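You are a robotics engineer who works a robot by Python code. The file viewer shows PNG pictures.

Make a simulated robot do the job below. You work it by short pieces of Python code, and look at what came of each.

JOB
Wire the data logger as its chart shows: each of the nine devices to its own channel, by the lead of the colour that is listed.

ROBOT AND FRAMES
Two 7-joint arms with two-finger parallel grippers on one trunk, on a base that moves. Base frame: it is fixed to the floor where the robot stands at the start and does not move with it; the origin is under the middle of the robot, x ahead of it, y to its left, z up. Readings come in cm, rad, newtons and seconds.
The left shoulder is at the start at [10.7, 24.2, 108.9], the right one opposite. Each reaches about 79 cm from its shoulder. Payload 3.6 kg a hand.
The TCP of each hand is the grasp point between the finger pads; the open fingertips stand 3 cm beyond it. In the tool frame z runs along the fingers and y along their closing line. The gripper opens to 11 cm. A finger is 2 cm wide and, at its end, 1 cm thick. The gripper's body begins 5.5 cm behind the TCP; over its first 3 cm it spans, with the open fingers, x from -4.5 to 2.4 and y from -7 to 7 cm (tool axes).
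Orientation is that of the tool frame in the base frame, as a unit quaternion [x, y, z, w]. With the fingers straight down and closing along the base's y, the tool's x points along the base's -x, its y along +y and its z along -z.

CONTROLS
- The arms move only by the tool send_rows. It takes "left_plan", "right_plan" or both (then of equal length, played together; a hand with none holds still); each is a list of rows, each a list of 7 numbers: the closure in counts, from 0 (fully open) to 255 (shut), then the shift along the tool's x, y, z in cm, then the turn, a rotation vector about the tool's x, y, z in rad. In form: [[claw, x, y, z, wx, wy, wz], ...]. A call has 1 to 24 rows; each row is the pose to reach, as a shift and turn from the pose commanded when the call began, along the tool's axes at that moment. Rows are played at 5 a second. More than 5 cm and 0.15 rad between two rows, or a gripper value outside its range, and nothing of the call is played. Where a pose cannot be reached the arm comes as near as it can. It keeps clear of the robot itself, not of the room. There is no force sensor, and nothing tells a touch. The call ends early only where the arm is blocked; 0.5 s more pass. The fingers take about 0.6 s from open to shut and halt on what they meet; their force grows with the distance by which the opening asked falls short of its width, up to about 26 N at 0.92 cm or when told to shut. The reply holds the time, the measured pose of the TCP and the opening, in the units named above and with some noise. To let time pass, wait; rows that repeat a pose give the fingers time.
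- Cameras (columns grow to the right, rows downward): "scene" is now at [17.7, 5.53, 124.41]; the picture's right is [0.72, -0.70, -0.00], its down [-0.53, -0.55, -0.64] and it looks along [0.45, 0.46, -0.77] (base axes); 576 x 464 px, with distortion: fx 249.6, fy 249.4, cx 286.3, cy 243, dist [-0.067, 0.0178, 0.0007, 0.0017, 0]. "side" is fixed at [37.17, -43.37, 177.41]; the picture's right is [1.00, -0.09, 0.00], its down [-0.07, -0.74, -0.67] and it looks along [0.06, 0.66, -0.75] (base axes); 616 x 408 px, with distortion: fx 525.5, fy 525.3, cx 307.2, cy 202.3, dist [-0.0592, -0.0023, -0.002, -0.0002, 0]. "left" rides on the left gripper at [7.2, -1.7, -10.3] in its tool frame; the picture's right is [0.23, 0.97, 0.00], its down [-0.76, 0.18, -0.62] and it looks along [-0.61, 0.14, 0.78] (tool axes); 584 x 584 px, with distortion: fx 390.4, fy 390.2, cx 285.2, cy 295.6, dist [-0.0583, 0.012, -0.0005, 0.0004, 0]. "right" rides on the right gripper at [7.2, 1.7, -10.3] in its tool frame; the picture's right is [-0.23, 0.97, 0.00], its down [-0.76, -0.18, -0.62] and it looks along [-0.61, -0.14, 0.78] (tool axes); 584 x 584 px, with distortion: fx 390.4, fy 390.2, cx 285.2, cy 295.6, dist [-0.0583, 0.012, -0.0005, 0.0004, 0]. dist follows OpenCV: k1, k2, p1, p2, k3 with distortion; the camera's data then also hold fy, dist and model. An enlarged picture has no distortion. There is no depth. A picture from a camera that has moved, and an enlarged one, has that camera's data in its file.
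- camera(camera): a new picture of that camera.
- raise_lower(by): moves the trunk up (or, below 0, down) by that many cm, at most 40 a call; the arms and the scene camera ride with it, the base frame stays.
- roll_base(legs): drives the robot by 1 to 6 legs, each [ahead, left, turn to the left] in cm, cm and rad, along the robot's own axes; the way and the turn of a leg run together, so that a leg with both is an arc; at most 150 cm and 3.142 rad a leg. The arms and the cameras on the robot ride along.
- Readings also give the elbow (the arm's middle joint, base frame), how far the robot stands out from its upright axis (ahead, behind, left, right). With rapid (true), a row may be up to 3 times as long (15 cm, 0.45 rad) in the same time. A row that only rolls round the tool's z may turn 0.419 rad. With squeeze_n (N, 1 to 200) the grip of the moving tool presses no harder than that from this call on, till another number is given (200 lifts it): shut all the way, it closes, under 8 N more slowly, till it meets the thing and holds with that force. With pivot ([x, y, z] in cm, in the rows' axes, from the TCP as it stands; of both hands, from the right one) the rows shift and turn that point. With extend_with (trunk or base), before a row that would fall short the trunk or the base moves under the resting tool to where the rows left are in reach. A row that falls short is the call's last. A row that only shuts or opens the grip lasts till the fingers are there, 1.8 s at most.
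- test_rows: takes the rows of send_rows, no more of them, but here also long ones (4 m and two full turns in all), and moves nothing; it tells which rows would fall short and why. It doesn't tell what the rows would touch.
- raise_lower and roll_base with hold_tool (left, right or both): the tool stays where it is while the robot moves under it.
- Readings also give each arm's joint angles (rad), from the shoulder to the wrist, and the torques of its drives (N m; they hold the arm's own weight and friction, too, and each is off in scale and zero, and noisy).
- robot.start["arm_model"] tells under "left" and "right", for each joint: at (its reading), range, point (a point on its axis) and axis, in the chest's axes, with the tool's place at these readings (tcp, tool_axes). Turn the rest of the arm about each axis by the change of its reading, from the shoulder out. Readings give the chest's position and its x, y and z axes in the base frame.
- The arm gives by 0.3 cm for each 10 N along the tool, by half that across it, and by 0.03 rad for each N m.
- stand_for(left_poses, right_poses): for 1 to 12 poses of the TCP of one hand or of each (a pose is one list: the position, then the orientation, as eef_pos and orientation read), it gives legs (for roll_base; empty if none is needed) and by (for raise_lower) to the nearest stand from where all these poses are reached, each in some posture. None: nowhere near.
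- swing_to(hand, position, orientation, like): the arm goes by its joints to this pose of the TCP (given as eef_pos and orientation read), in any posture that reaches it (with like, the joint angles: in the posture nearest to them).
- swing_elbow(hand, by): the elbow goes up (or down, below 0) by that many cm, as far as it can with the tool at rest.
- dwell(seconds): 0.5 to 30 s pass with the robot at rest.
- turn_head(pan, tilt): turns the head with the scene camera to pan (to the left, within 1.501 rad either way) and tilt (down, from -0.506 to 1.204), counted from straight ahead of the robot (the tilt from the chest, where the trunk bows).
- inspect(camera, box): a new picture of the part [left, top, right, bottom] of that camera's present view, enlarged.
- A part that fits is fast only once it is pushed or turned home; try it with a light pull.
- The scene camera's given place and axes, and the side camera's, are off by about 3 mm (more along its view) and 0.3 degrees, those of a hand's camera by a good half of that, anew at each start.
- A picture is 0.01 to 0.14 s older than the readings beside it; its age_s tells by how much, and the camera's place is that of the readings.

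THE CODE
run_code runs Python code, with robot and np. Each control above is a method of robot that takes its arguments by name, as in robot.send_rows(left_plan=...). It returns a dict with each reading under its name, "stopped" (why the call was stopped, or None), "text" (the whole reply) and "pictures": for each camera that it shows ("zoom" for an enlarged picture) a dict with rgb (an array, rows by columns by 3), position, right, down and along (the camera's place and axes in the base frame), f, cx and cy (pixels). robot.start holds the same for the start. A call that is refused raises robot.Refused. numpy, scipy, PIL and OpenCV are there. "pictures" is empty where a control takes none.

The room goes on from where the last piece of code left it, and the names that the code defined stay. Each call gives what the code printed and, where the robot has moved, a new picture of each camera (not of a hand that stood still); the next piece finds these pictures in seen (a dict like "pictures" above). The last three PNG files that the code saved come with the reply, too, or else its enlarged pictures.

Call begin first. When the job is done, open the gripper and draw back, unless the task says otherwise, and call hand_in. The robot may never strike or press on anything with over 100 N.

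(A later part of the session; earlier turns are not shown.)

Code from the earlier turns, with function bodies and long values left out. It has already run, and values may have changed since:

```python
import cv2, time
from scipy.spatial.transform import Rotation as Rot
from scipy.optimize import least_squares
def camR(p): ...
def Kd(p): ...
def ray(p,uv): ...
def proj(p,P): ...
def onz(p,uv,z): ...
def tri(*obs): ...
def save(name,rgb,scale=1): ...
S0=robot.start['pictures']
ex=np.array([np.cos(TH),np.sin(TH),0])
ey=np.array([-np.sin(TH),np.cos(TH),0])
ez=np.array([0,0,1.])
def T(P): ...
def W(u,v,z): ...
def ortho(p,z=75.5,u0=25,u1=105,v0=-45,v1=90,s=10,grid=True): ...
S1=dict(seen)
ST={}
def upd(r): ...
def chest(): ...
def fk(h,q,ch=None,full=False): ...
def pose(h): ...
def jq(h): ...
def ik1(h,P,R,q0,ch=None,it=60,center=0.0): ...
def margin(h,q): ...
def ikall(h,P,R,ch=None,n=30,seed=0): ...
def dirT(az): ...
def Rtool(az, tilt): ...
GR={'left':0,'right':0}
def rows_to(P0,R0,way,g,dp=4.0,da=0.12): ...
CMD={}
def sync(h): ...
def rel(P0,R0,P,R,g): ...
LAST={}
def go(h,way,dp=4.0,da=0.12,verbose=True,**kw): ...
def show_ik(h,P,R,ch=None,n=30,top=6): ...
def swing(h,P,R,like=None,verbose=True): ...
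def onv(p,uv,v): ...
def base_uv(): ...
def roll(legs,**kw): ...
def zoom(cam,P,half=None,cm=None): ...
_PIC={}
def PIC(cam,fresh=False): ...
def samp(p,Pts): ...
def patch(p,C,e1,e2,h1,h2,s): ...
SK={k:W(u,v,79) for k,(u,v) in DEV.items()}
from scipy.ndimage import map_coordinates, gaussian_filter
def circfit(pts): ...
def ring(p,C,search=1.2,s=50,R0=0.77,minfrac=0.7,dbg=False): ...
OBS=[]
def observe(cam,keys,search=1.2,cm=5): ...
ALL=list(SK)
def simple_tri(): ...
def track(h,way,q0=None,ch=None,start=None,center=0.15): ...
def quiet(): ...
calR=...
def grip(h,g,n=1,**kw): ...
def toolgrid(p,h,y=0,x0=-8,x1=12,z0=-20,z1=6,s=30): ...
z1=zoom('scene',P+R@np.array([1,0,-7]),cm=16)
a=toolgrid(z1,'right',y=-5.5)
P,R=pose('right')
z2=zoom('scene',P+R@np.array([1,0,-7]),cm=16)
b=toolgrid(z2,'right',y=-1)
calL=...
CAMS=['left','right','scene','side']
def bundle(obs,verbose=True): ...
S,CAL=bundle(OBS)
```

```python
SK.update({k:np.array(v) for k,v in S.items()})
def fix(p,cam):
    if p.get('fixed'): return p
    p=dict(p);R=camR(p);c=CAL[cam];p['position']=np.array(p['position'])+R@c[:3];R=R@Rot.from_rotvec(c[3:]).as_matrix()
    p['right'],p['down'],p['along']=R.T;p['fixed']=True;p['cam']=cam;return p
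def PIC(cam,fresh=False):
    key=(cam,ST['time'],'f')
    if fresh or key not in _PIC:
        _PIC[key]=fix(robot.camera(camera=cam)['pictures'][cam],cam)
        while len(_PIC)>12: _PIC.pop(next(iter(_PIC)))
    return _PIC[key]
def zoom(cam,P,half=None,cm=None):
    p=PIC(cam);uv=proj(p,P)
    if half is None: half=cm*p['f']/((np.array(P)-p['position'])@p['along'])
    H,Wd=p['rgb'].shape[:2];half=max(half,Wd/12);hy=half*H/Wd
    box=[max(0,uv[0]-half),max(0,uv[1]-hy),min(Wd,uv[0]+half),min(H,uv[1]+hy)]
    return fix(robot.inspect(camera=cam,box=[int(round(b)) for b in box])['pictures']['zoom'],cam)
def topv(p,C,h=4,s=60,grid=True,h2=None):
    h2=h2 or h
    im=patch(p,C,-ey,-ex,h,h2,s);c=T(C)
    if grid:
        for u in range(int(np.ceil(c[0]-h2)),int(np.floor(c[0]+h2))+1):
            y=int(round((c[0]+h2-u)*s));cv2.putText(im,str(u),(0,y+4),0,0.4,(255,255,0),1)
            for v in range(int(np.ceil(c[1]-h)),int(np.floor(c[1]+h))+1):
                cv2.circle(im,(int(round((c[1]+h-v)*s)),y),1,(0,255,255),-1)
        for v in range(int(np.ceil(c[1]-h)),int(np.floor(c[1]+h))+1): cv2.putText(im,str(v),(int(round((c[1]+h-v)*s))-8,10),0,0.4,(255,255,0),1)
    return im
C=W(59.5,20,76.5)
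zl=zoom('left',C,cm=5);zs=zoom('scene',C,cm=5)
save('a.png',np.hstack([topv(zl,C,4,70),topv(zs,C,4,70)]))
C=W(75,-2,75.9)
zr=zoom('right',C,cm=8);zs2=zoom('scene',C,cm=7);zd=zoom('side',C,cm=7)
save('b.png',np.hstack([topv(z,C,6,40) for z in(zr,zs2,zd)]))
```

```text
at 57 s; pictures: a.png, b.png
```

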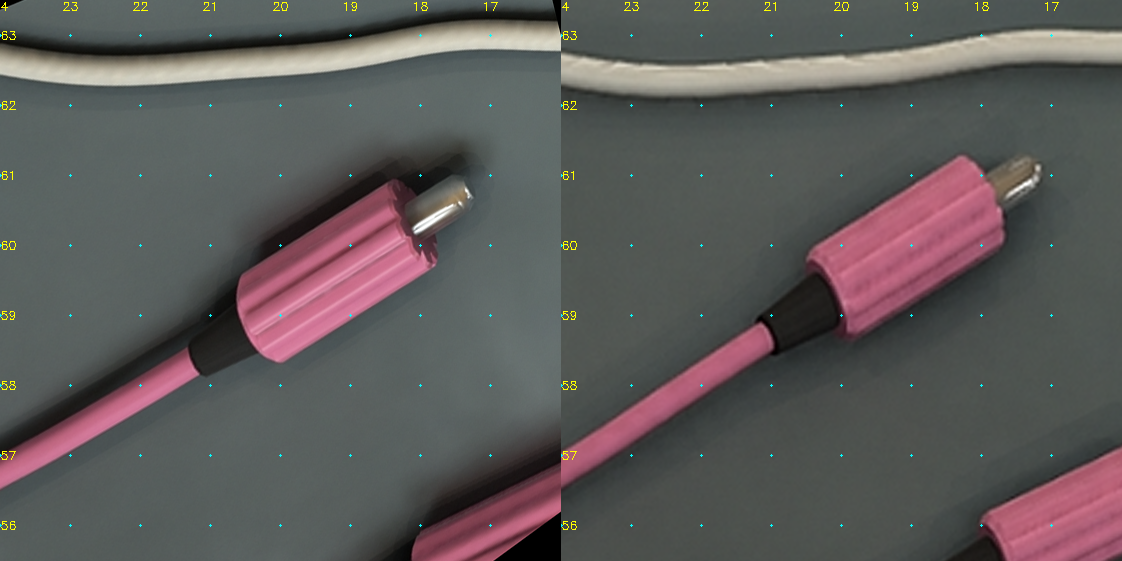

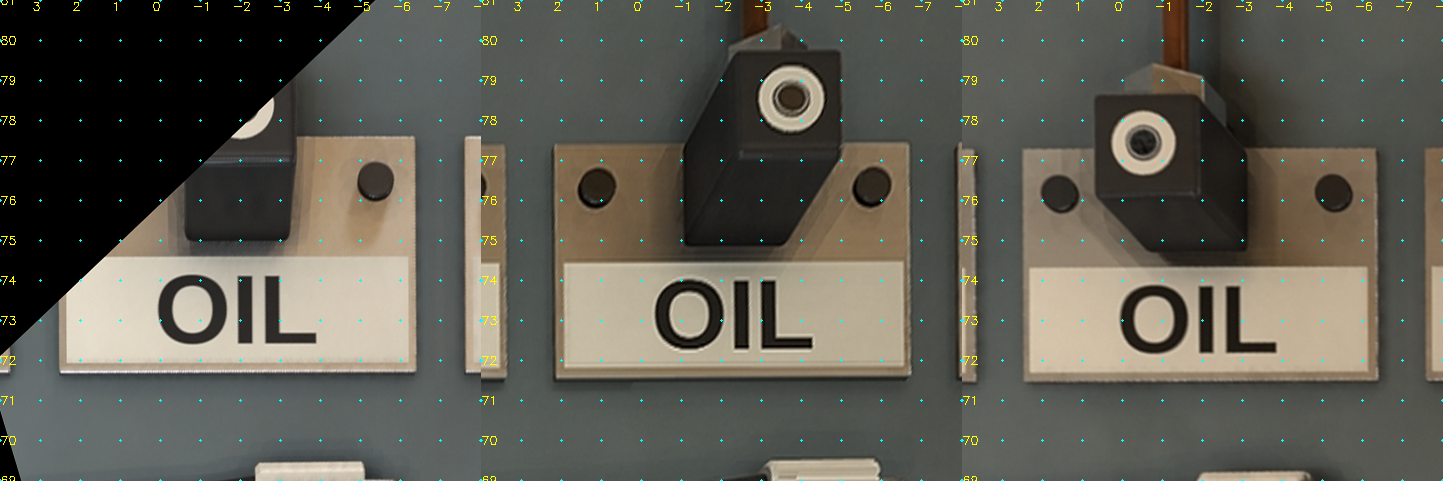

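```python
def tv2uv(p,C,h,s,xy,h2=None):
    h2=h2 or h
    return proj(p,np.array(C)-(xy[0]/s-h)*ey-(xy[1]/s-h2)*ex)
C=W(59.5,20,76.5)
X,e=tri((zl,tv2uv(zl,C,4,70,(472,191))),(zs,tv2uv(zs,C,4,70,(480,168))));print('tip',T(X),e)
X,e=tri((zl,tv2uv(zl,C,4,70,(197,361))),(zs,tv2uv(zs,C,4,70,(206,336))));print('relief end',T(X),e)
C=W(75,-2,75.9)
X,e=tri((zr,tv2uv(zr,C,6,40,(415,371))),(zs2,tv2uv(zs2,C,6,40,(910-481,376))),(zd,tv2uv(zd,C,6,40,(1378-962,379))));print('plate',T(X),e)
X,e=tri((zr,tv2uv(zr,C,6,40,(60,372))),(zs2,tv2uv(zs2,C,6,40,(554-481,377))),(zd,tv2uv(zd,C,6,40,(1023-962,380))));print('plate',T(X),e)
go('left',(W(64,8,92),Rtool(90,-45)))
C=W(66,-2.5,76.75)
zl=zoom('left',C,cm=6);zr=zoom('right',C,cm=6);zs=zoom('scene',C,cm=6)
save('a.png',np.hstack([topv(z,C,4,55) for z in(zl,zr,zs)]))
```

```text
tip [60.913 17.207 76.818] [0.02, 0.02]
relief end [58.522 21.09  76.83 ] [0.01, 0.01]
plate [71.429 -6.462 76.185] [0.17, 0.1, 0.07]
plate [71.376  2.362 76.23 ] [0.14, 0.07, 0.07]
left at [64.091  7.933 92.04 ] err [ 0.091 -0.067  0.04 ] 0.006 gap 10.98 q [ 1.635  0.086 -1.419  1.384 -1.806  1.082 -0.67 ]
at 59 s; pictures: scene, left, side, a.png
```

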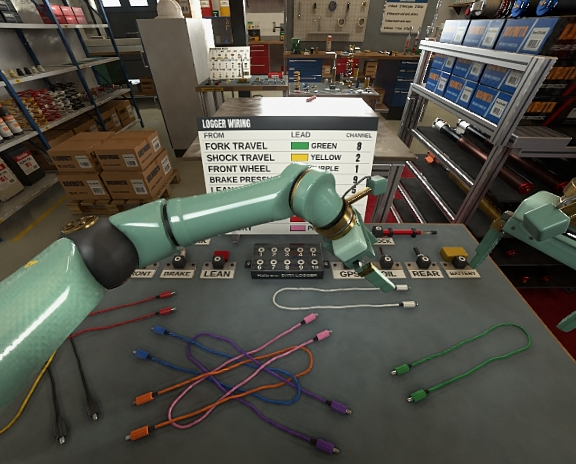

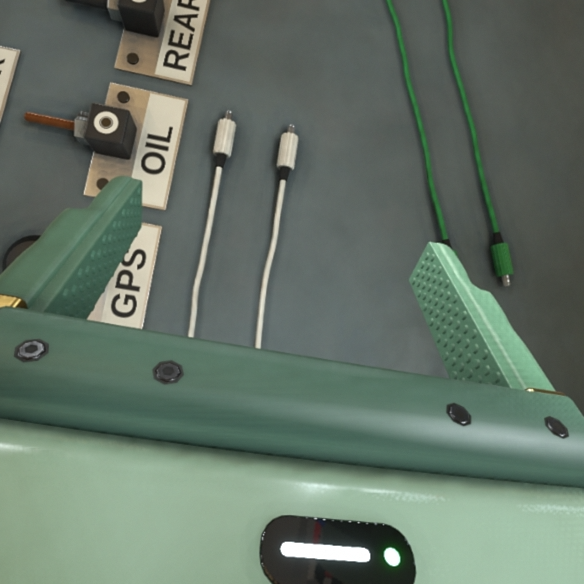

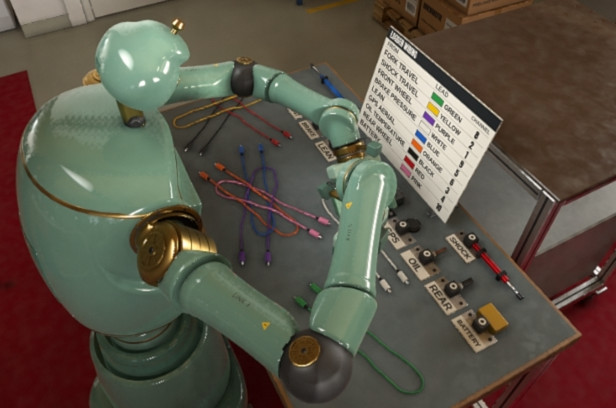

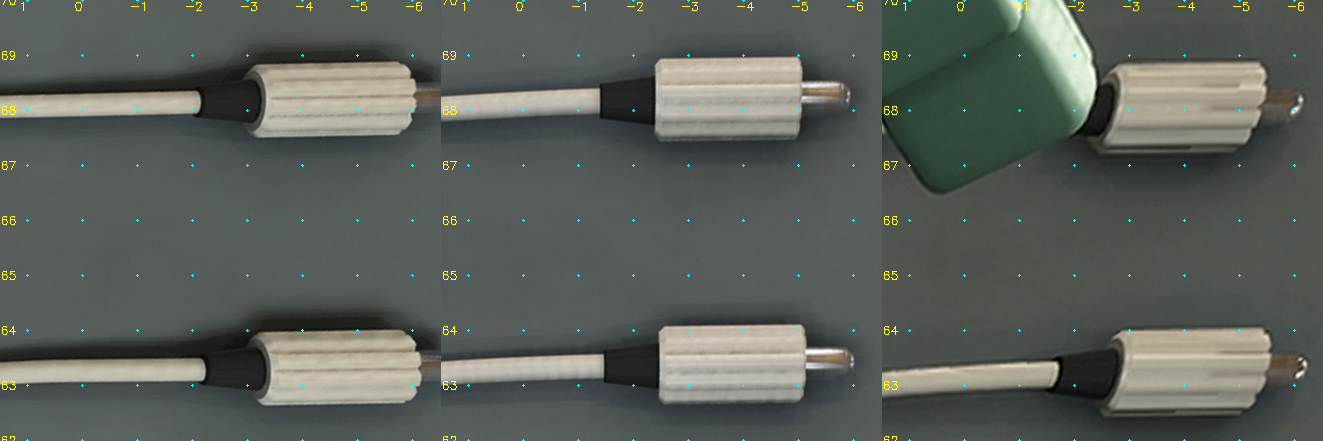

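```python
print(PIC('left')['position'],PIC('left')['age_s'],zl['position'],zl['age_s'])
upd(robot.dwell(seconds=0.5))
zl2=zoom('left',C,cm=6);print(zl2['position'],T(pose('left')[0]))
save('a.png',np.hstack([topv(z,C,4,55) for z in(zl,zl2,PIC('left'))]))
print(T(onz(zl2,proj(zl2,SK['OIL']),78.9)),T(ring(zoom('left',SK['OIL'],cm=5),SK['OIL'])))
```

```text
[ 57.54   33.454 104.897] 0.13 [ 57.54   33.454 104.897] 0.13
[ 57.5    33.525 104.837] [63.97  7.98 91.98]
[75.692 -2.106 78.9  ] [75.814 -2.14  78.905]
at 60 s; pictures: scene, side, a.png
```

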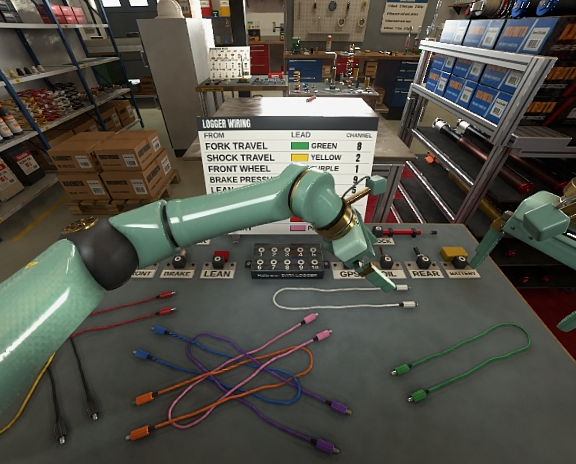

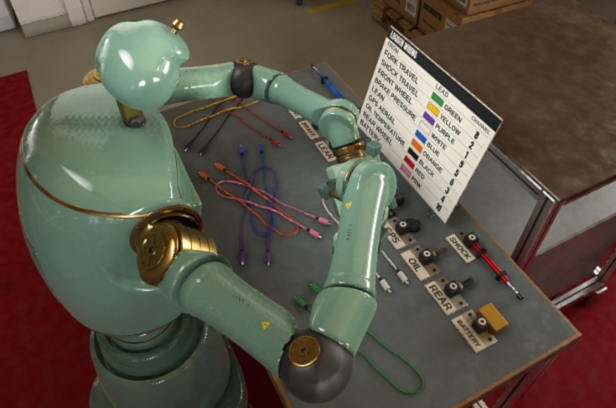

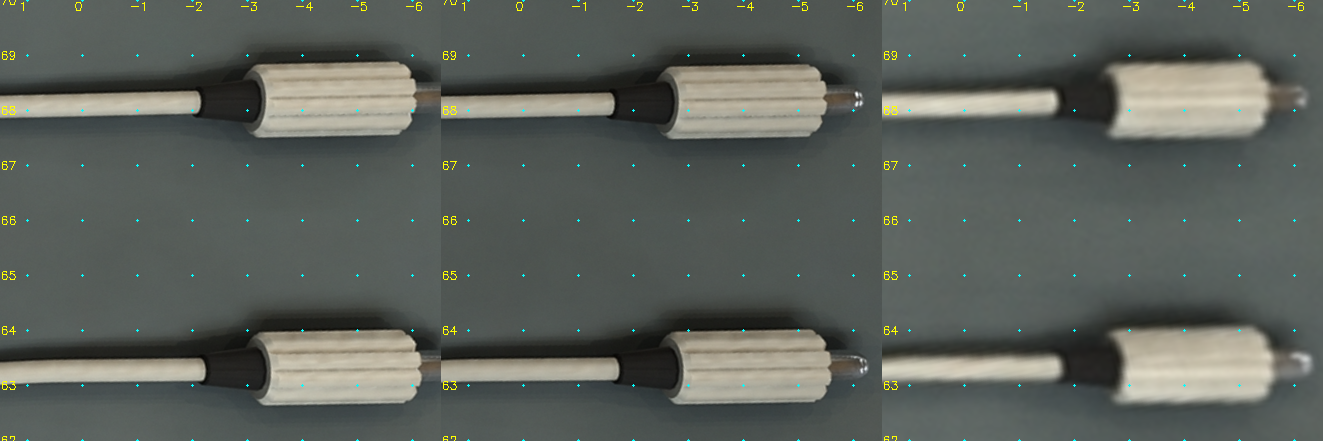

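```python
SET={'t':None}
def settle(s=0.7):
    if SET['t']!=ST['time']:
        upd(robot.dwell(seconds=s));SET['t']=ST['time']
def PIC(cam,fresh=False):
    settle()
    key=(cam,ST['time'],'f')
    if fresh or key not in _PIC:
        _PIC[key]=fix(robot.camera(camera=cam)['pictures'][cam],cam)
        while len(_PIC)>12: _PIC.pop(next(iter(_PIC)))
    return _PIC[key]
CAL_old=CAL;CAL={c:np.zeros(6) for c in CAMS};_PIC.clear()
OBS=[o for o in OBS if o['t']==15.5 and o['cam']=='side']
observe('left',ALL);observe('side',ALL)
for c in calL[::-1]+[(W(58,52,102),Rtool(0,0)),(W(52,56,100),Rtool(60,0))]:
    if not go('left',c,verbose=False): break
    observe('left',ALL)
observe('scene',ALL);observe('side',ALL)
for c in [(W(60,0,100),Rtool(-10,0))]+calR+[(W(64,40,92),Rtool(-90,-45))][:0]+[(W(52,-8,100),Rtool(-60,0))]:
    if not go('right',c,verbose=False): break
    observe('right',ALL)
S,CAL=bundle(OBS);_PIC.clear()
quiet()
```

```text
left saw ['OIL']
side saw ['GPS', 'OIL', 'REAR', 'BATTERY', 'SHOCK']
left saw [1, 2, 3, 4, 5, 6, 7, 8, 9, 10]
left saw [1, 2, 3, 4, 5, 6, 7, 8, 9, 10]
left saw ['LEAN', 2, 3, 6, 7, 8]
left saw ['FRONT', 'BRAKE', 'FORK']
left saw ['FRONT', 'BRAKE']
left saw ['FRONT', 'BRAKE', 'LEAN', 'FORK', 2, 6]
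left saw ['LEAN', 1, 2, 3, 4, 5, 6, 7, 8, 9, 10]
left saw ['FRONT', 'LEAN', 'FORK', 1, 2, 4, 6, 7, 8, 9]
left saw ['FRONT', 'BRAKE', 'LEAN', 6]
left saw []
scene saw ['FRONT', 'BRAKE', 'LEAN', 'GPS', 'OIL', 'REAR', 'BATTERY', 'FORK', 'SHOCK', 1, 2, 3, 4, 5, 6, 7, 8, 9, 10]
side saw ['FRONT', 'BRAKE', 'LEAN', 'GPS', 'OIL', 'REAR', 'BATTERY', 'FORK', 'SHOCK']
right saw ['GPS', 'OIL', 'REAR', 'BATTERY', 10]
right saw ['GPS', 'REAR', 'SHOCK', 2, 5, 7, 8, 9, 10]
right saw ['GPS', 1, 2, 3, 4, 5, 6, 7, 8, 9, 10]
right saw ['GPS', 'OIL', 'REAR', 'SHOCK', 3, 4, 9, 10]
right saw ['OIL', 'REAR', 'BATTERY']
right saw ['GPS', 3, 4, 8, 9, 10]
right saw [1, 2, 3, 4, 5, 6, 7, 8, 9, 10]
right saw [1, 2, 3, 4, 5, 6, 7, 8, 9, 10]
right saw ['BATTERY']
left [-0.161  0.055 -0.12 ] [0.241 0.212 0.048]
right [ 0.075 -0.194  0.089] [-0.452  0.009 -0.024]
scene [-0.079  0.012 -0.721] [ 0.154 -0.015 -0.126]
side [-0.133  0.    -0.471] [ 0.086 -0.021  0.136]
FRONT [75.433 62.878 78.958]
BRAKE [75.456 52.434 79.004]
LEAN [75.629 41.98  78.821]
GPS [75.837  7.96  78.757]
OIL [75.793 -2.138 78.814]
REAR [ 75.904 -12.145  78.781]
BATTERY [ 75.941 -22.166  78.794]
FORK [88.075 51.056 78.812]
SHOCK [88.433 -3.03  78.788]
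1 [78.352 30.771 79.419]
2 [78.384 27.365 79.418]
3 [78.382 23.975 79.477]
4 [78.407 20.583 79.468]
5 [78.447 17.171 79.438]
6 [73.964 30.75  79.447]
7 [73.972 27.334 79.417]
8 [73.995 23.937 79.427]
9 [74.012 20.553 79.461]
10 [74.037 17.153 79.451]
('side', 15.5) 10 mean [-0.002  0.    -0.   ] max 0.077
('left', 60.3) 1 mean [-0.046 -0.006 -0.024] max 0.052
('side', 60.3) 5 mean [ 0.    -0.002 -0.001] max 0.03
('left', 62.8) 10 mean [0.137 0.022 0.04 ] max 0.152
('left', 65.1) 10 mean [-0.029 -0.012 -0.008] max 0.055
('left', 67.5) 6 mean [0.003 0.034 0.009] max 0.088
('left', 70.4) 3 mean [-0.078 -0.006  0.01 ] max 0.093
('left', 72.1) 2 mean [0.008 0.065 0.021] max 0.079
('left', 74.6) 6 mean [-0.023 -0.135 -0.052] max 0.205
('left', 76.7) 11 mean [-0.002 -0.038 -0.013] max 0.065
('left', 78.4) 10 mean [0.009 0.063 0.008] max 0.14
('left', 80.7) 4 mean [-0.048 -0.022  0.001] max 0.125
('scene', 83.7) 19 mean [ 0.    -0.001 -0.001] max 0.069
('side', 83.7) 9 mean [-0.001 -0.003 -0.001] max 0.074
('right', 86.4) 5 mean [ 0.055  0.093 -0.015] max 0.203
('right', 88.5) 9 mean [-0.015 -0.02  -0.027] max 0.181
('right', 90.2) 11 mean [-0.018  0.022  0.016] max 0.053
('right', 92.3) 8 mean [-0.014 -0.034 -0.004] max 0.081
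('right', 94.6) 3 mean [ 0.035  0.001 -0.013] max 0.078
('right', 97.1) 6 mean [-0.025  0.017  0.01 ] max 0.059
('right', 99.4) 10 mean [ 0.003 -0.047 -0.009] max 0.071
('right', 101.7) 10 mean [0.018 0.024 0.005] max 0.045
('right', 104.8) 1 mean [-0.021 -0.052  0.012] max 0.057
at 105 s; pictures: scene, left, side, z.png
```

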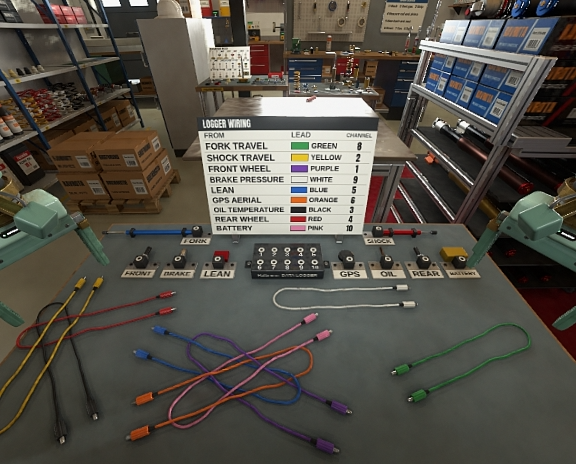

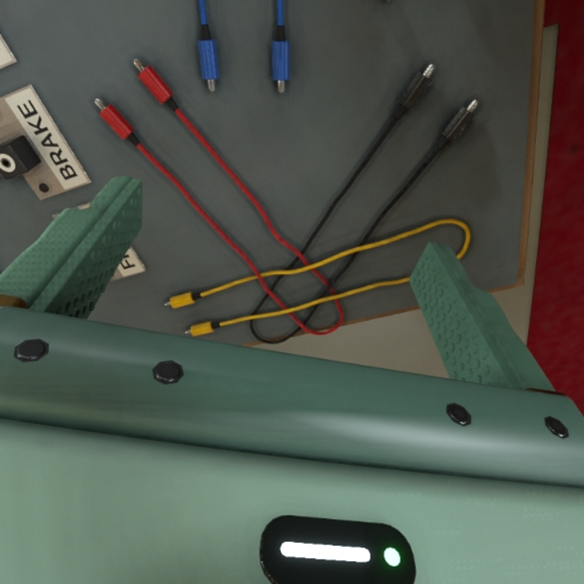

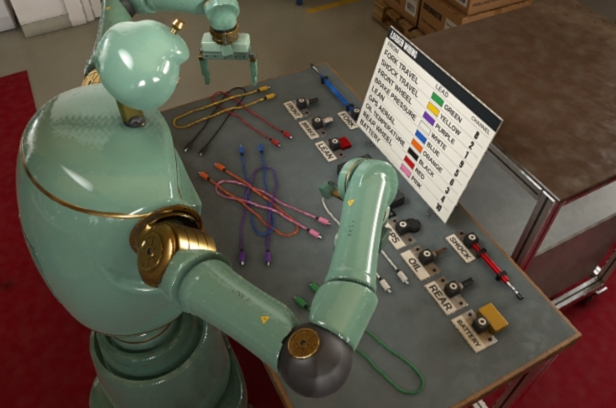

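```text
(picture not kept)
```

```python
SK.update({k:np.array(v) for k,v in S.items()})
for k in SK: SK[k][2]=79.47 if isinstance(k,int) else 78.83
ZT=76.0;ZP=76.7;AL=35
def g_of(cm): return int(round(255*(1-(cm+0.04)/11.0)))
def pick_pose(u,v,phi,al=AL,back=1.55,dz=0.0):
    R=Rtool(phi+180,-(90-al));a=dirT(phi)
    corner=W(u,v,ZT+dz)-back*a
    return corner-R@np.array([-1,0,3.]),R
def up(PR,d): return (PR[0]+d*ez,PR[1])
def plug_outline(p,F,a):
    a=a/np.linalg.norm(a);n=np.cross(a,F-p['position']);n/=np.linalg.norm(n);b=np.cross(a,n)
    def circ(s,r): t=np.linspace(0,2*np.pi,33);return F+s*a+r*(np.outer(np.cos(t),n)+np.outer(np.sin(t),b))
    L=[circ(0,.7),circ(-2.6,.7)]
    for sg in(1,-1):
        L.append(np.array([F+sg*.7*n,F-2.6*a+sg*.7*n]));L.append(np.array([F+sg*.26*n,F+.7*a+sg*.26*n,F+.88*a+sg*.18*n,F+.95*a]));L.append(np.array([F-2.6*a+sg*.45*n,F-3.6*a+sg*.27*n]))
    return L
def draw(p,lines,im=None,col=(255,255,0)):
    im=np.ascontiguousarray(p['rgb']).copy() if im is None else im
    for l in lines: cv2.polylines(im,[(proj(p,l)*16).round().astype(np.int32)],False,col,1,cv2.LINE_AA,4)
    return im
def fit_lying(p,u,v,phi,rng=0.8,z=None):
    z=z or ZP
    img=cv2.GaussianBlur(p['rgb'].astype(np.float32),(0,0),1.2)
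    img=np.sqrt(img+4)
    def sil(x):
        F=W(x[0],x[1],z);a=dirT(x[2]);n=np.cross(a,F-p['position']);n/=np.linalg.norm(n);b=np.cross(a,n);pts=[];nr=[]
        for sg in(1,-1):
            for s in np.linspace(-2.45,-.15,12): pts.append(F+s*a+sg*.69*n);nr.append(sg*n)
            for s in np.linspace(-3.5,-2.9,4): pts.append(F+s*a+sg*(.45+.18*(s+2.6))*n);nr.append(sg*n)
        tow=np.sign(b@(p['position']-F))*b
        for t in np.linspace(-1,1,9):
            pts.append(F+.66*(np.sin(t)*n+np.cos(t)*tow));nr.append(a)
            pts.append(F-2.6*a+.62*(np.sin(t)*n+np.cos(t)*tow));nr.append(a)
        return np.array(pts),np.array(nr)
    def sc(x,d):
        pts,nr=sil(x);A=proj(p,pts+d*nr);B=proj(p,pts-d*nr)
        g=lambda U:np.stack([map_coordinates(img[...,c],[U[:,1],U[:,0]],order=1,mode='nearest') for c in range(3)],1)
        D=g(A)-g(B);m=D.mean(1,keepdims=True)
        return np.sqrt(np.sqrt((m[:,0]**2)+4*((D-m)**2).sum(1))).mean()
    from scipy.optimize import minimize
    best=sorted([(-sc((u+i,v+j,phi+k),.12),(u+i,v+j,phi+k)) for i in np.arange(-rng,rng+.01,.2) for j in np.arange(-rng,rng+.01,.2) for k in(-8,0,8)])[:3]
    res=[]
    for _,x in best:
        for d in(.12,.05):
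            x=np.array(x);r_=minimize(lambda y:-sc(y,d),x,method='Nelder-Mead',options=dict(initial_simplex=[x,x+[.08,0,0],x+[0,.08,0],x+[0,0,3]],xatol=.01,fatol=1e-3));x=r_.x
        res.append((r_.fun,tuple(x)))
    return np.array(min(res)[1])
def look_lying(cam,u,v,phi,rng=0.8,cm=4.5):
    z=zoom(cam,W(u,v,ZP)-1.2*dirT(phi),cm=cm);x=fit_lying(z,u,v,phi,rng)
    print(cam,'plug',x.round(2));return x,draw(z,plug_outline(z,W(x[0],x[1],ZP),dirT(x[2])))
x,im1=look_lying('scene',68.2,-5.05,-90)
PR=pick_pose(*x)
print(track('left',[up(PR,12),up(PR,3),PR]))
go('right',(W(50,-22,102),Rtool(-50,0)))
grip('left',g_of(3.4))
go('left',[up(PR,12),up(PR,3)])
x,im2=look_lying('left',*x)
save('a.png',im1);save('b.png',im2)
```

```text
scene plug [ 68.13  -5.03 -88.99]
(array([ 1.394, -0.381, -1.408,  0.366, -1.338,  0.88 , -1.477]), 0.02, np.float64(97.3), np.float64(5.2))
right at [ 49.978 -22.019 102.09 ] err [-0.022 -0.019  0.09 ] 0.003 gap 10.99 q [ 2.772  1.567 -2.096  1.991 -2.407  2.548 -2.827]
left grip 175 gap 3.42
left at [68.086 -1.657 81.46 ] err [ 0.014 -0.066 -0.08 ] 0.005 gap 3.42 q [ 1.407 -0.365 -1.33   0.538 -1.529  0.892 -1.3  ]
left plug [ 68.24  -5.02 -89.14]
at 113 s; pictures: scene, right, left, side, a.png, b.png
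```

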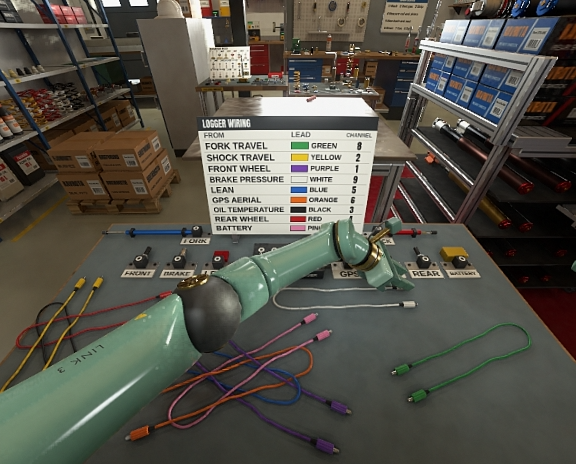

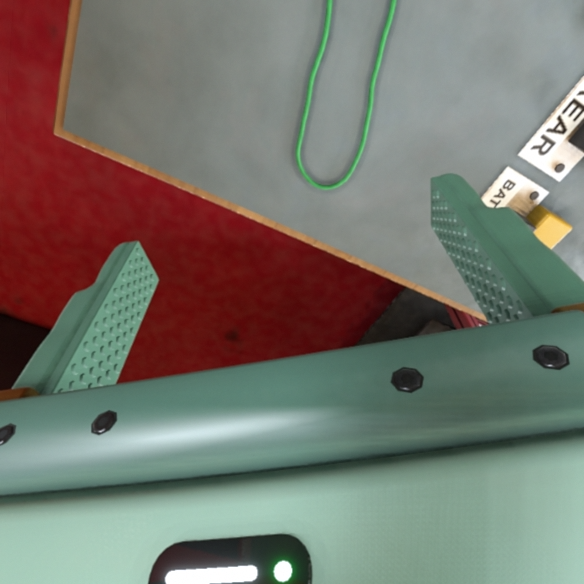

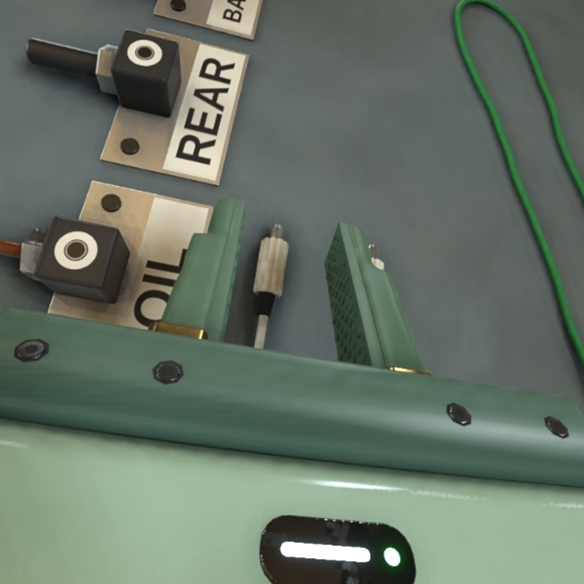

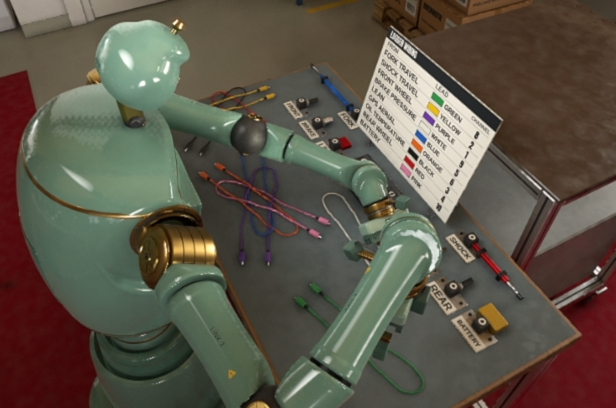

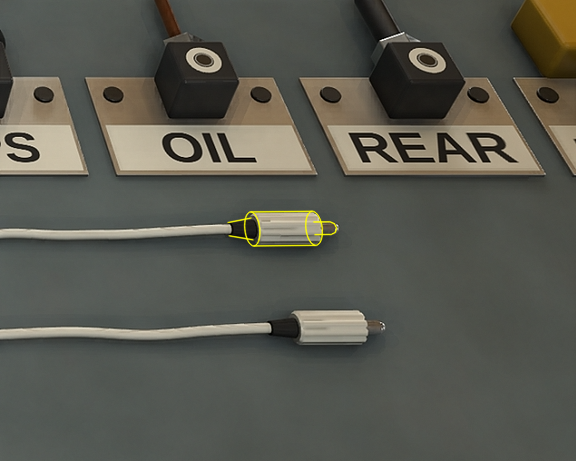

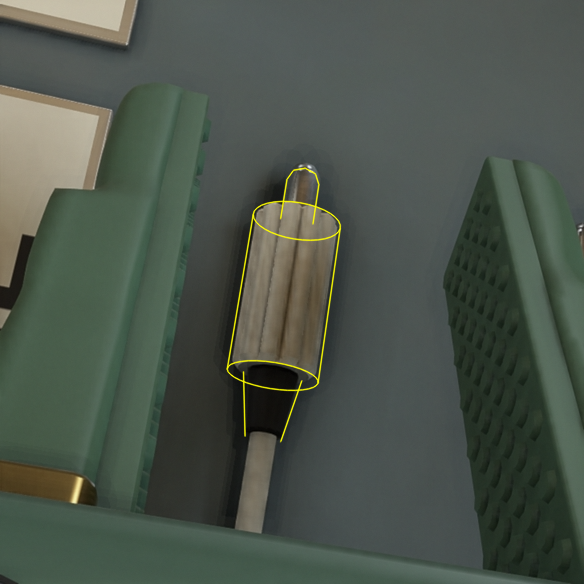

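```python
def test(h,way,dp=15,da=0.6):
    if isinstance(way,tuple): way=[way]
    P0,R0=CMD[h];pts=rows_to(P0,R0,way,0,dp,da)
    r=robot.test_rows(**{h+'_plan':[rel(P0,R0,P,R,GR[h]) for P,R in pts]});print(r['text']);return r
PR=pick_pose(*x)
r=test('left',PR)
print(ST['chest position'],ST['trunk travel left (down, up)'])
```

```text
left hand would fall short: row 1 (row 1: joint 2 at its end (1 is at the shoulder); short by 0.7 cm and 0.0 rad; the last pose is in reach with the trunk moved by -10.0 cm; with extend_with the robot looks for a place from which the rows are in reach)
[9.96, 29.79, 109.25] [-20.1, 56.2]
at 113 s; pictures: scene, side
```

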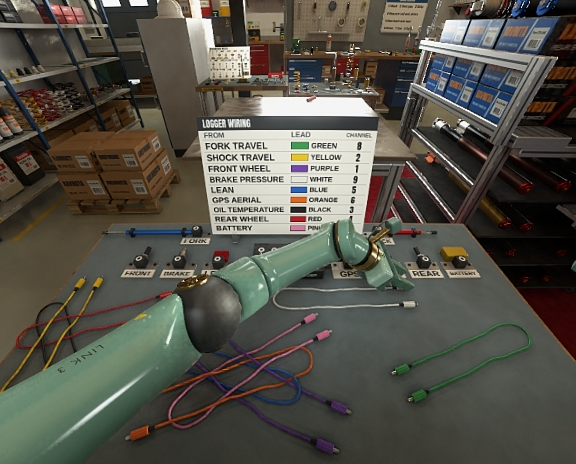

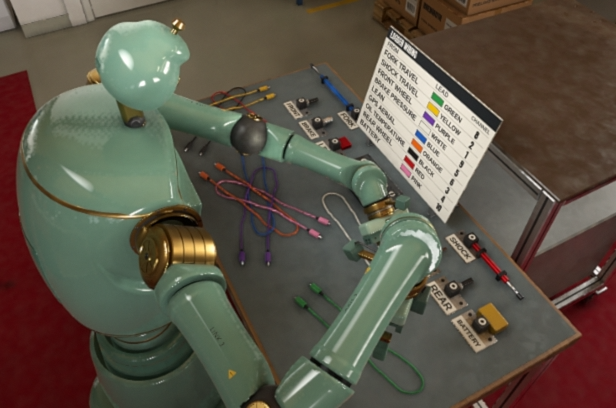

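```python
s1=fix(S1['scene'],'scene');s0=fix(S0['scene'],'scene');r0=fix(S0['right'],'right')
print('feet',T(onz(s1,(155,440),0)),T(onz(s1,(417,440),0)),T(onz(s0,(370,428),0)),T(onz(r0,(355,20),0)))
print('rack foot',T(onz(r0,(402,290),0)))
save('a.png',S1['scene']['rgb'][380:464,40:540],2.5)
go('right',(W(40,-18,100),Rtool(-100,-10))) if False else None
z=robot.inspect(camera='side',box=[40,260,300,408])['pictures']['zoom'];save('b.png',z['rgb'],1.5)
z=robot.inspect(camera='scene',box=[376,20,576,320])['pictures']['zoom'];save('c.png',z['rgb'],1.5)
```

```text
feet [36.473 78.072  0.   ] [ 36.845 -29.695   0.   ] [ 37.32  -30.585   0.   ] [ 38.809 -32.042   0.   ]
rack foot [125.124 -58.316   0.   ]
at 113 s; pictures: a.png, b.png, c.png
```

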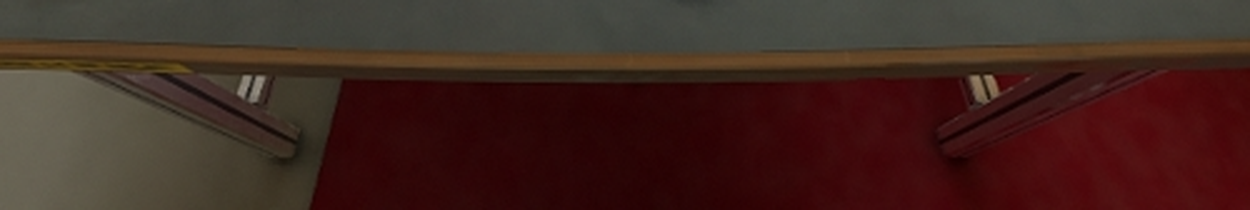

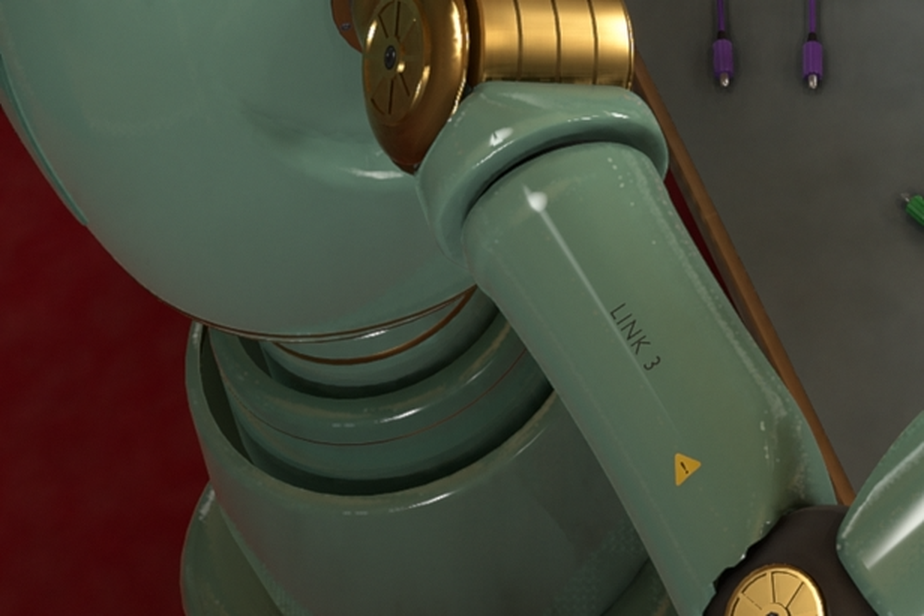

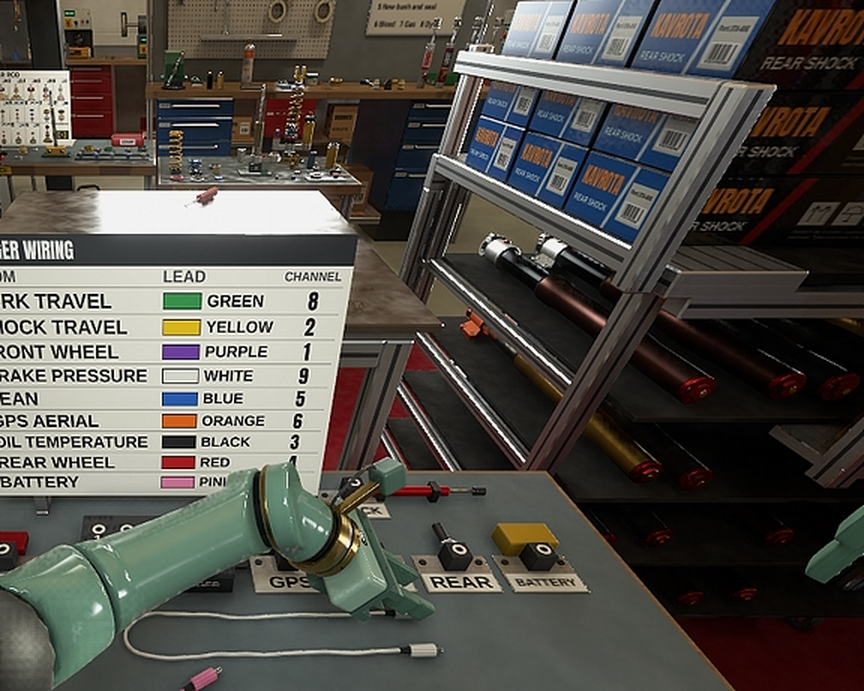

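```python
r=roll([[0,-8,0]],hold_tool='both')
settle();sync('left');sync('right')
print(T(pose('left')[0]),jq('left'))
x,im=look_lying('left',*x)
PR=pick_pose(*x,dz=0.0)
go('left',up(PR,1.0));
x,im=look_lying('left',*x,rng=0.4)
PR=pick_pose(*x,dz=0.0)
go('left',PR,dp=0.5)
x2,im2=look_lying('left',*x,rng=0.4)
zs=zoom('scene',W(x[0],x[1],ZP),cm=4)
save('a.png',np.hstack([im,im2]));save('b.png',zs['rgb'])
```

```text
base (array([10.939, 16.048]), np.float64(-0.00406425396817045)) t 115.2
[68.094 -1.854 81.75 ] [ 1.386 -0.014 -1.386  1.03  -1.593  0.855 -1.086]
left plug [ 68.27  -4.93 -89.3 ]
left at [68.229 -1.348 79.56 ] err [0.003 0.152 0.02 ] 0.005 gap 3.42 q [ 1.347 -0.03  -1.377  0.965 -1.566  0.86  -1.182]
left plug [ 68.2   -4.89 -89.42]
left at [68.178 -1.425 78.44 ] err [ 0.013  0.031 -0.1  ] 0.004 gap 3.44 q [ 1.33  -0.037 -1.375  0.946 -1.56   0.853 -1.206]
left plug [ 68.21  -4.92 -89.3 ]
at 119 s; pictures: scene, left, side, a.png, b.png
```

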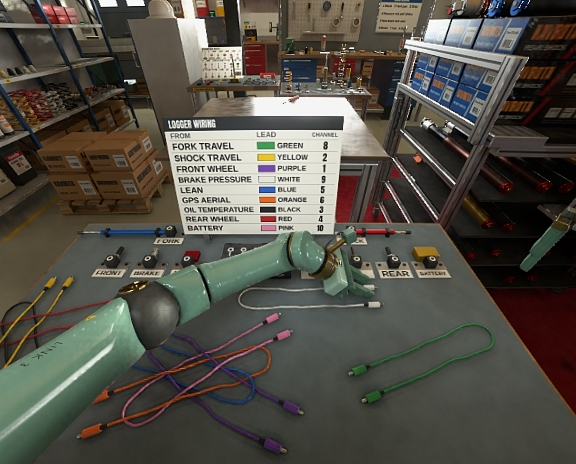

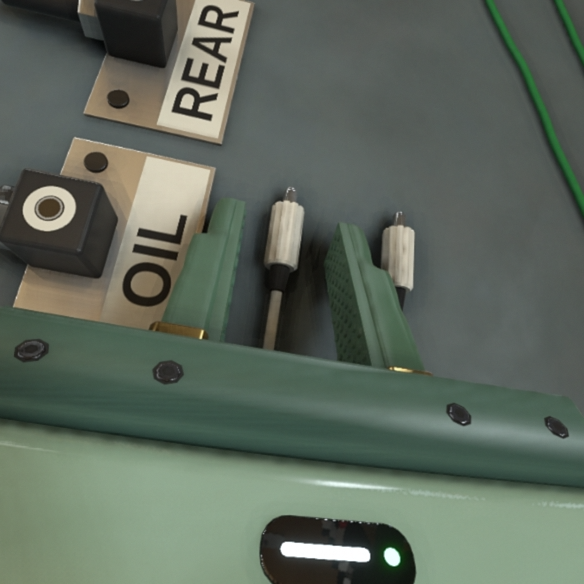

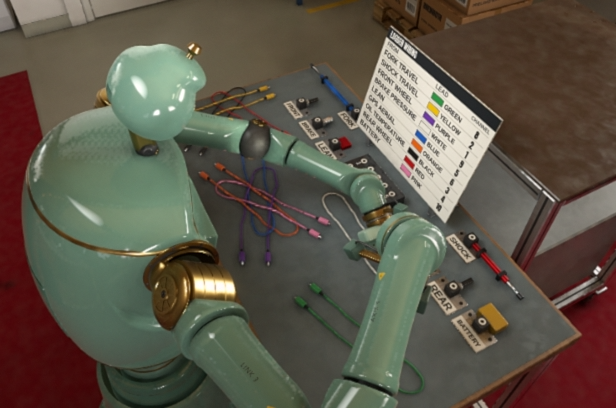

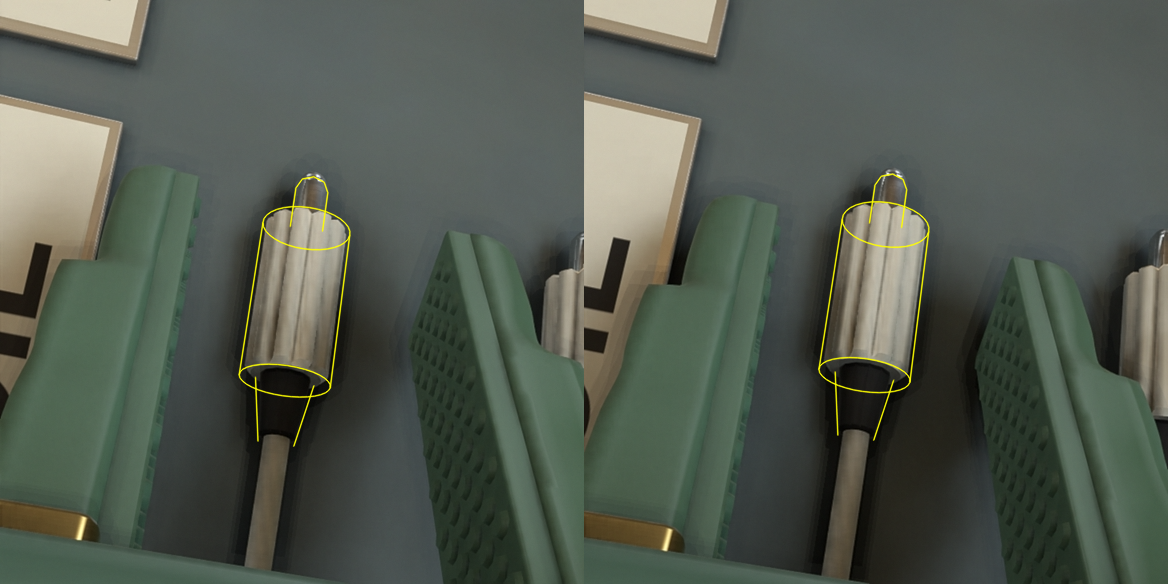

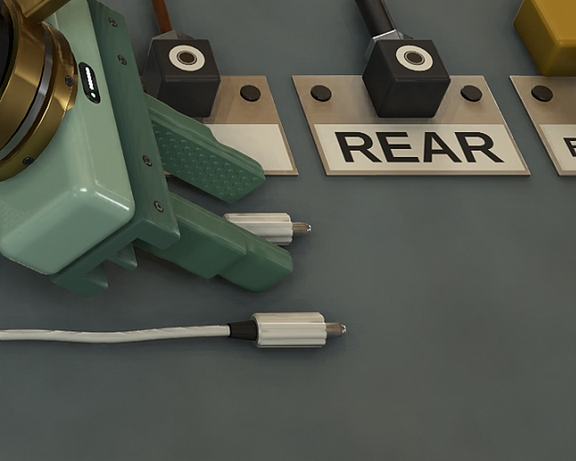

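```python
grip('left',255,n=2)
print(LAST['r']['text'][:300])
z0=zoom('left',W(x[0],x[1],ZP)-1.2*dirT(x[2]),cm=3.5)
go('left',up(PR,4),dp=1.0)
P,R=pose('left');Fh=np.array([0.46,0,3.87]);Ah=np.array([np.sin(np.radians(AL)),0,np.cos(np.radians(AL))])
z1=zoom('left',P+R@(Fh-1.2*Ah),cm=3.5);P,R=pose('left')
zs=zoom('scene',P+R@Fh,cm=4)
save('a.png',np.hstack([z0['rgb'],draw(z1,plug_outline(z1,P+R@Fh,R@Ah))]));save('b.png',draw(zs,plug_outline(zs,P+R@Fh,R@Ah)))
```

```text
left grip 255 gap 1.18
time: 120.2
left_eef_pos: [63.87, 23.71, 78.56]
left_orientation: [0.736, -0.495, 0.383, 0.258]
left_finger_gap: 1.18
left_joint angles: [1.328, -0.033, -1.375, 0.951, -1.56, 0.85, -1.204]
left_joint torques: [14.75, -4.0, 5.11, 2.26, 0.3, 0.1, -0.11]
left_elbow: [32.81, 51.85, 94.1]
right_eef_pos: 
left at [68.122 -1.403 82.38 ] err [-0.043  0.053 -0.16 ] 0.002 gap 1.17 q [ 1.398  0.002 -1.386  1.052 -1.588  0.866 -1.082]
at 123 s; pictures: scene, left, side, a.png, b.png
```

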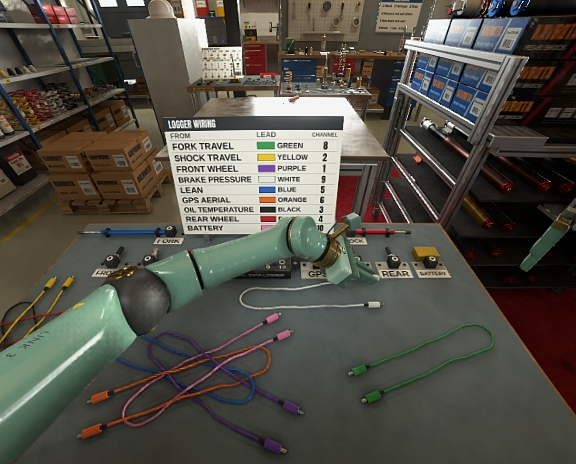

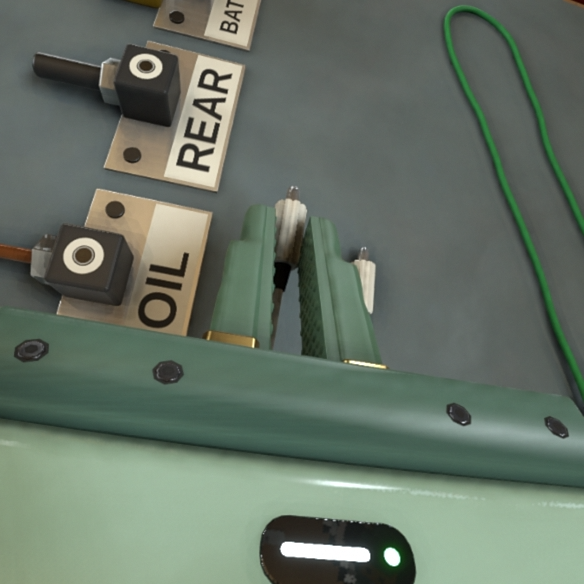

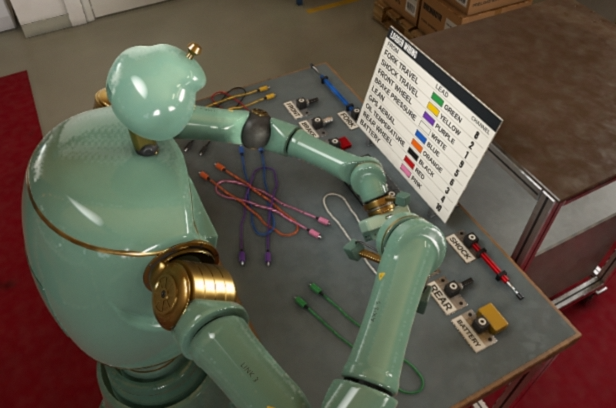

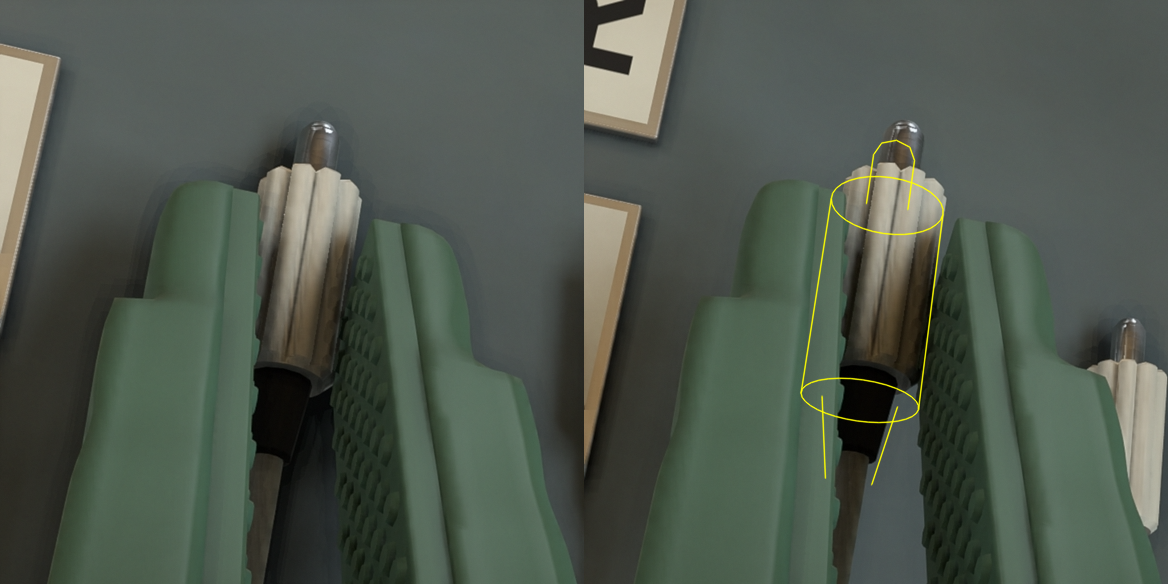

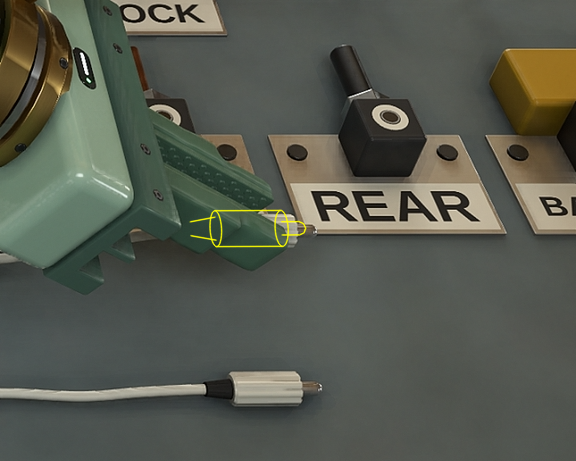

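```python
COFF={'left':np.array([7.2,-1.7,-10.3]),'right':np.array([7.2,1.7,-10.3])}
def obs_pose(h,S,az,dist=28,hgt=12,tilt=42):
    R=Rtool(az,tilt);cam=np.array(S)-dist*dirT(az)+hgt*ez
    return cam-R@COFF[h],R
FH={'left':np.array([0.5,0.1,4.05]),'right':np.array([0.5,0,4.0])};AH={'left':Ah.copy(),'right':Ah.copy()}
def ins_pose(h,S,hgt,az=0):
    # front face of plug at height hgt over the socket, axis vertical
    a=AH[h];R=Rtool(az,np.degrees(np.arctan2(a[0],a[2])))
    w=R@a;rv=np.cross(w,-ez);R=Rot.from_rotvec(rv).as_matrix()@R
    return np.array(S)+hgt*ez-R@FH[h],R
wayL=[(W(66,2,92),Rtool(90,-45)),(W(62,14,96),Rtool(50,0)),(W(64,20,94),Rtool(0,35)),ins_pose('left',SK[9],4)]
print(track('left',wayL))
for az in(90,75,60):
    print(az);o=show_ik('right',*obs_pose('right',SK[9],az),top=4)
```

```text
(array([ 2.083,  0.241, -2.084,  1.692, -2.387,  1.246, -1.82 ]), 0.46, np.float64(98.9), np.float64(0.0))
90
right [ 1.581  0.514 -1.301  1.121 -1.607  1.46   1.623] m 0.92 elbow [ 50. -21. 102.] wrist [ 76.  -8. 103.]
right [ 1.319  0.363 -0.709  1.12   2.069 -1.856 -0.464] m 0.76 elbow [ 49. -18.  96.] wrist [ 76.  -8. 103.]
right [ 1.204 -0.167  0.276  1.12   2.436  2.72   0.588] m 0.14 elbow [49. -4. 93.] wrist [ 76.  -8. 103.]
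right [ 2.155  0.315 -2.546  1.12  -2.767 -1.059 -1.401] m 0.02 elbow [ 51. -16. 116.] wrist [ 76.  -8. 103.]
75
right [ 1.171  0.535 -0.733  1.571  1.872 -1.621 -0.111] m 0.94 elbow [ 46. -23.  93.] wrist [ 68.  -7. 103.]
right [ 1.406  0.68  -1.129  1.571  1.986 -1.294 -0.216] m 0.88 elbow [ 46. -26.  99.] wrist [ 68.  -7. 103.]
right [ 1.406  0.68  -1.129  1.571 -1.879  1.294  2.203] m 0.8 elbow [ 46. -26.  99.] wrist [ 68.  -7. 103.]
right [ 1.756  0.729 -1.651  1.571 -1.452  0.948  2.238] m 0.76 elbow [ 47. -27. 106.] wrist [ 68.  -7. 103.]
60
right [ 1.07   0.611 -0.755  1.898  1.594 -1.531  0.324] m 0.62 elbow [ 43. -25.  92.] wrist [ 61.  -5. 103.]
right [ 1.487  0.8   -1.324  1.898  1.626 -1.068  0.306] m 0.62 elbow [ 45. -29. 101.] wrist [ 61.  -5. 103.]
right [ 1.836  0.806 -1.771  1.898  1.66  -0.762  0.279] m 0.62 elbow [ 46. -29. 108.] wrist [ 61.  -5. 103.]
right [ 1.108  0.642 -0.812  1.898 -2.399  1.476  2.611] m 0.39 elbow [ 43. -25.  93.] wrist [ 61.  -5. 103.]
at 123 s; pictures: none, as the robot has not moved
```

```python
go('left',wayL[:3],dp=2.5,da=0.1)
settle()
P,R=pose('left')
zs=zoom('scene',P,cm=25);zd=zoom('side',P-8*ez,cm=25)
save('a.png',zs['rgb'],1.5);save('b.png',zd['rgb'],1.5)
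```

```text
left at [63.919 20.188 93.9  ] err [-0.081  0.188 -0.1  ] 0.006 gap 1.17 q [ 2.335  0.264 -2.072  2.023 -2.293  1.353 -1.67 ]
at 130 s; pictures: scene, left, side, a.png, b.png
```

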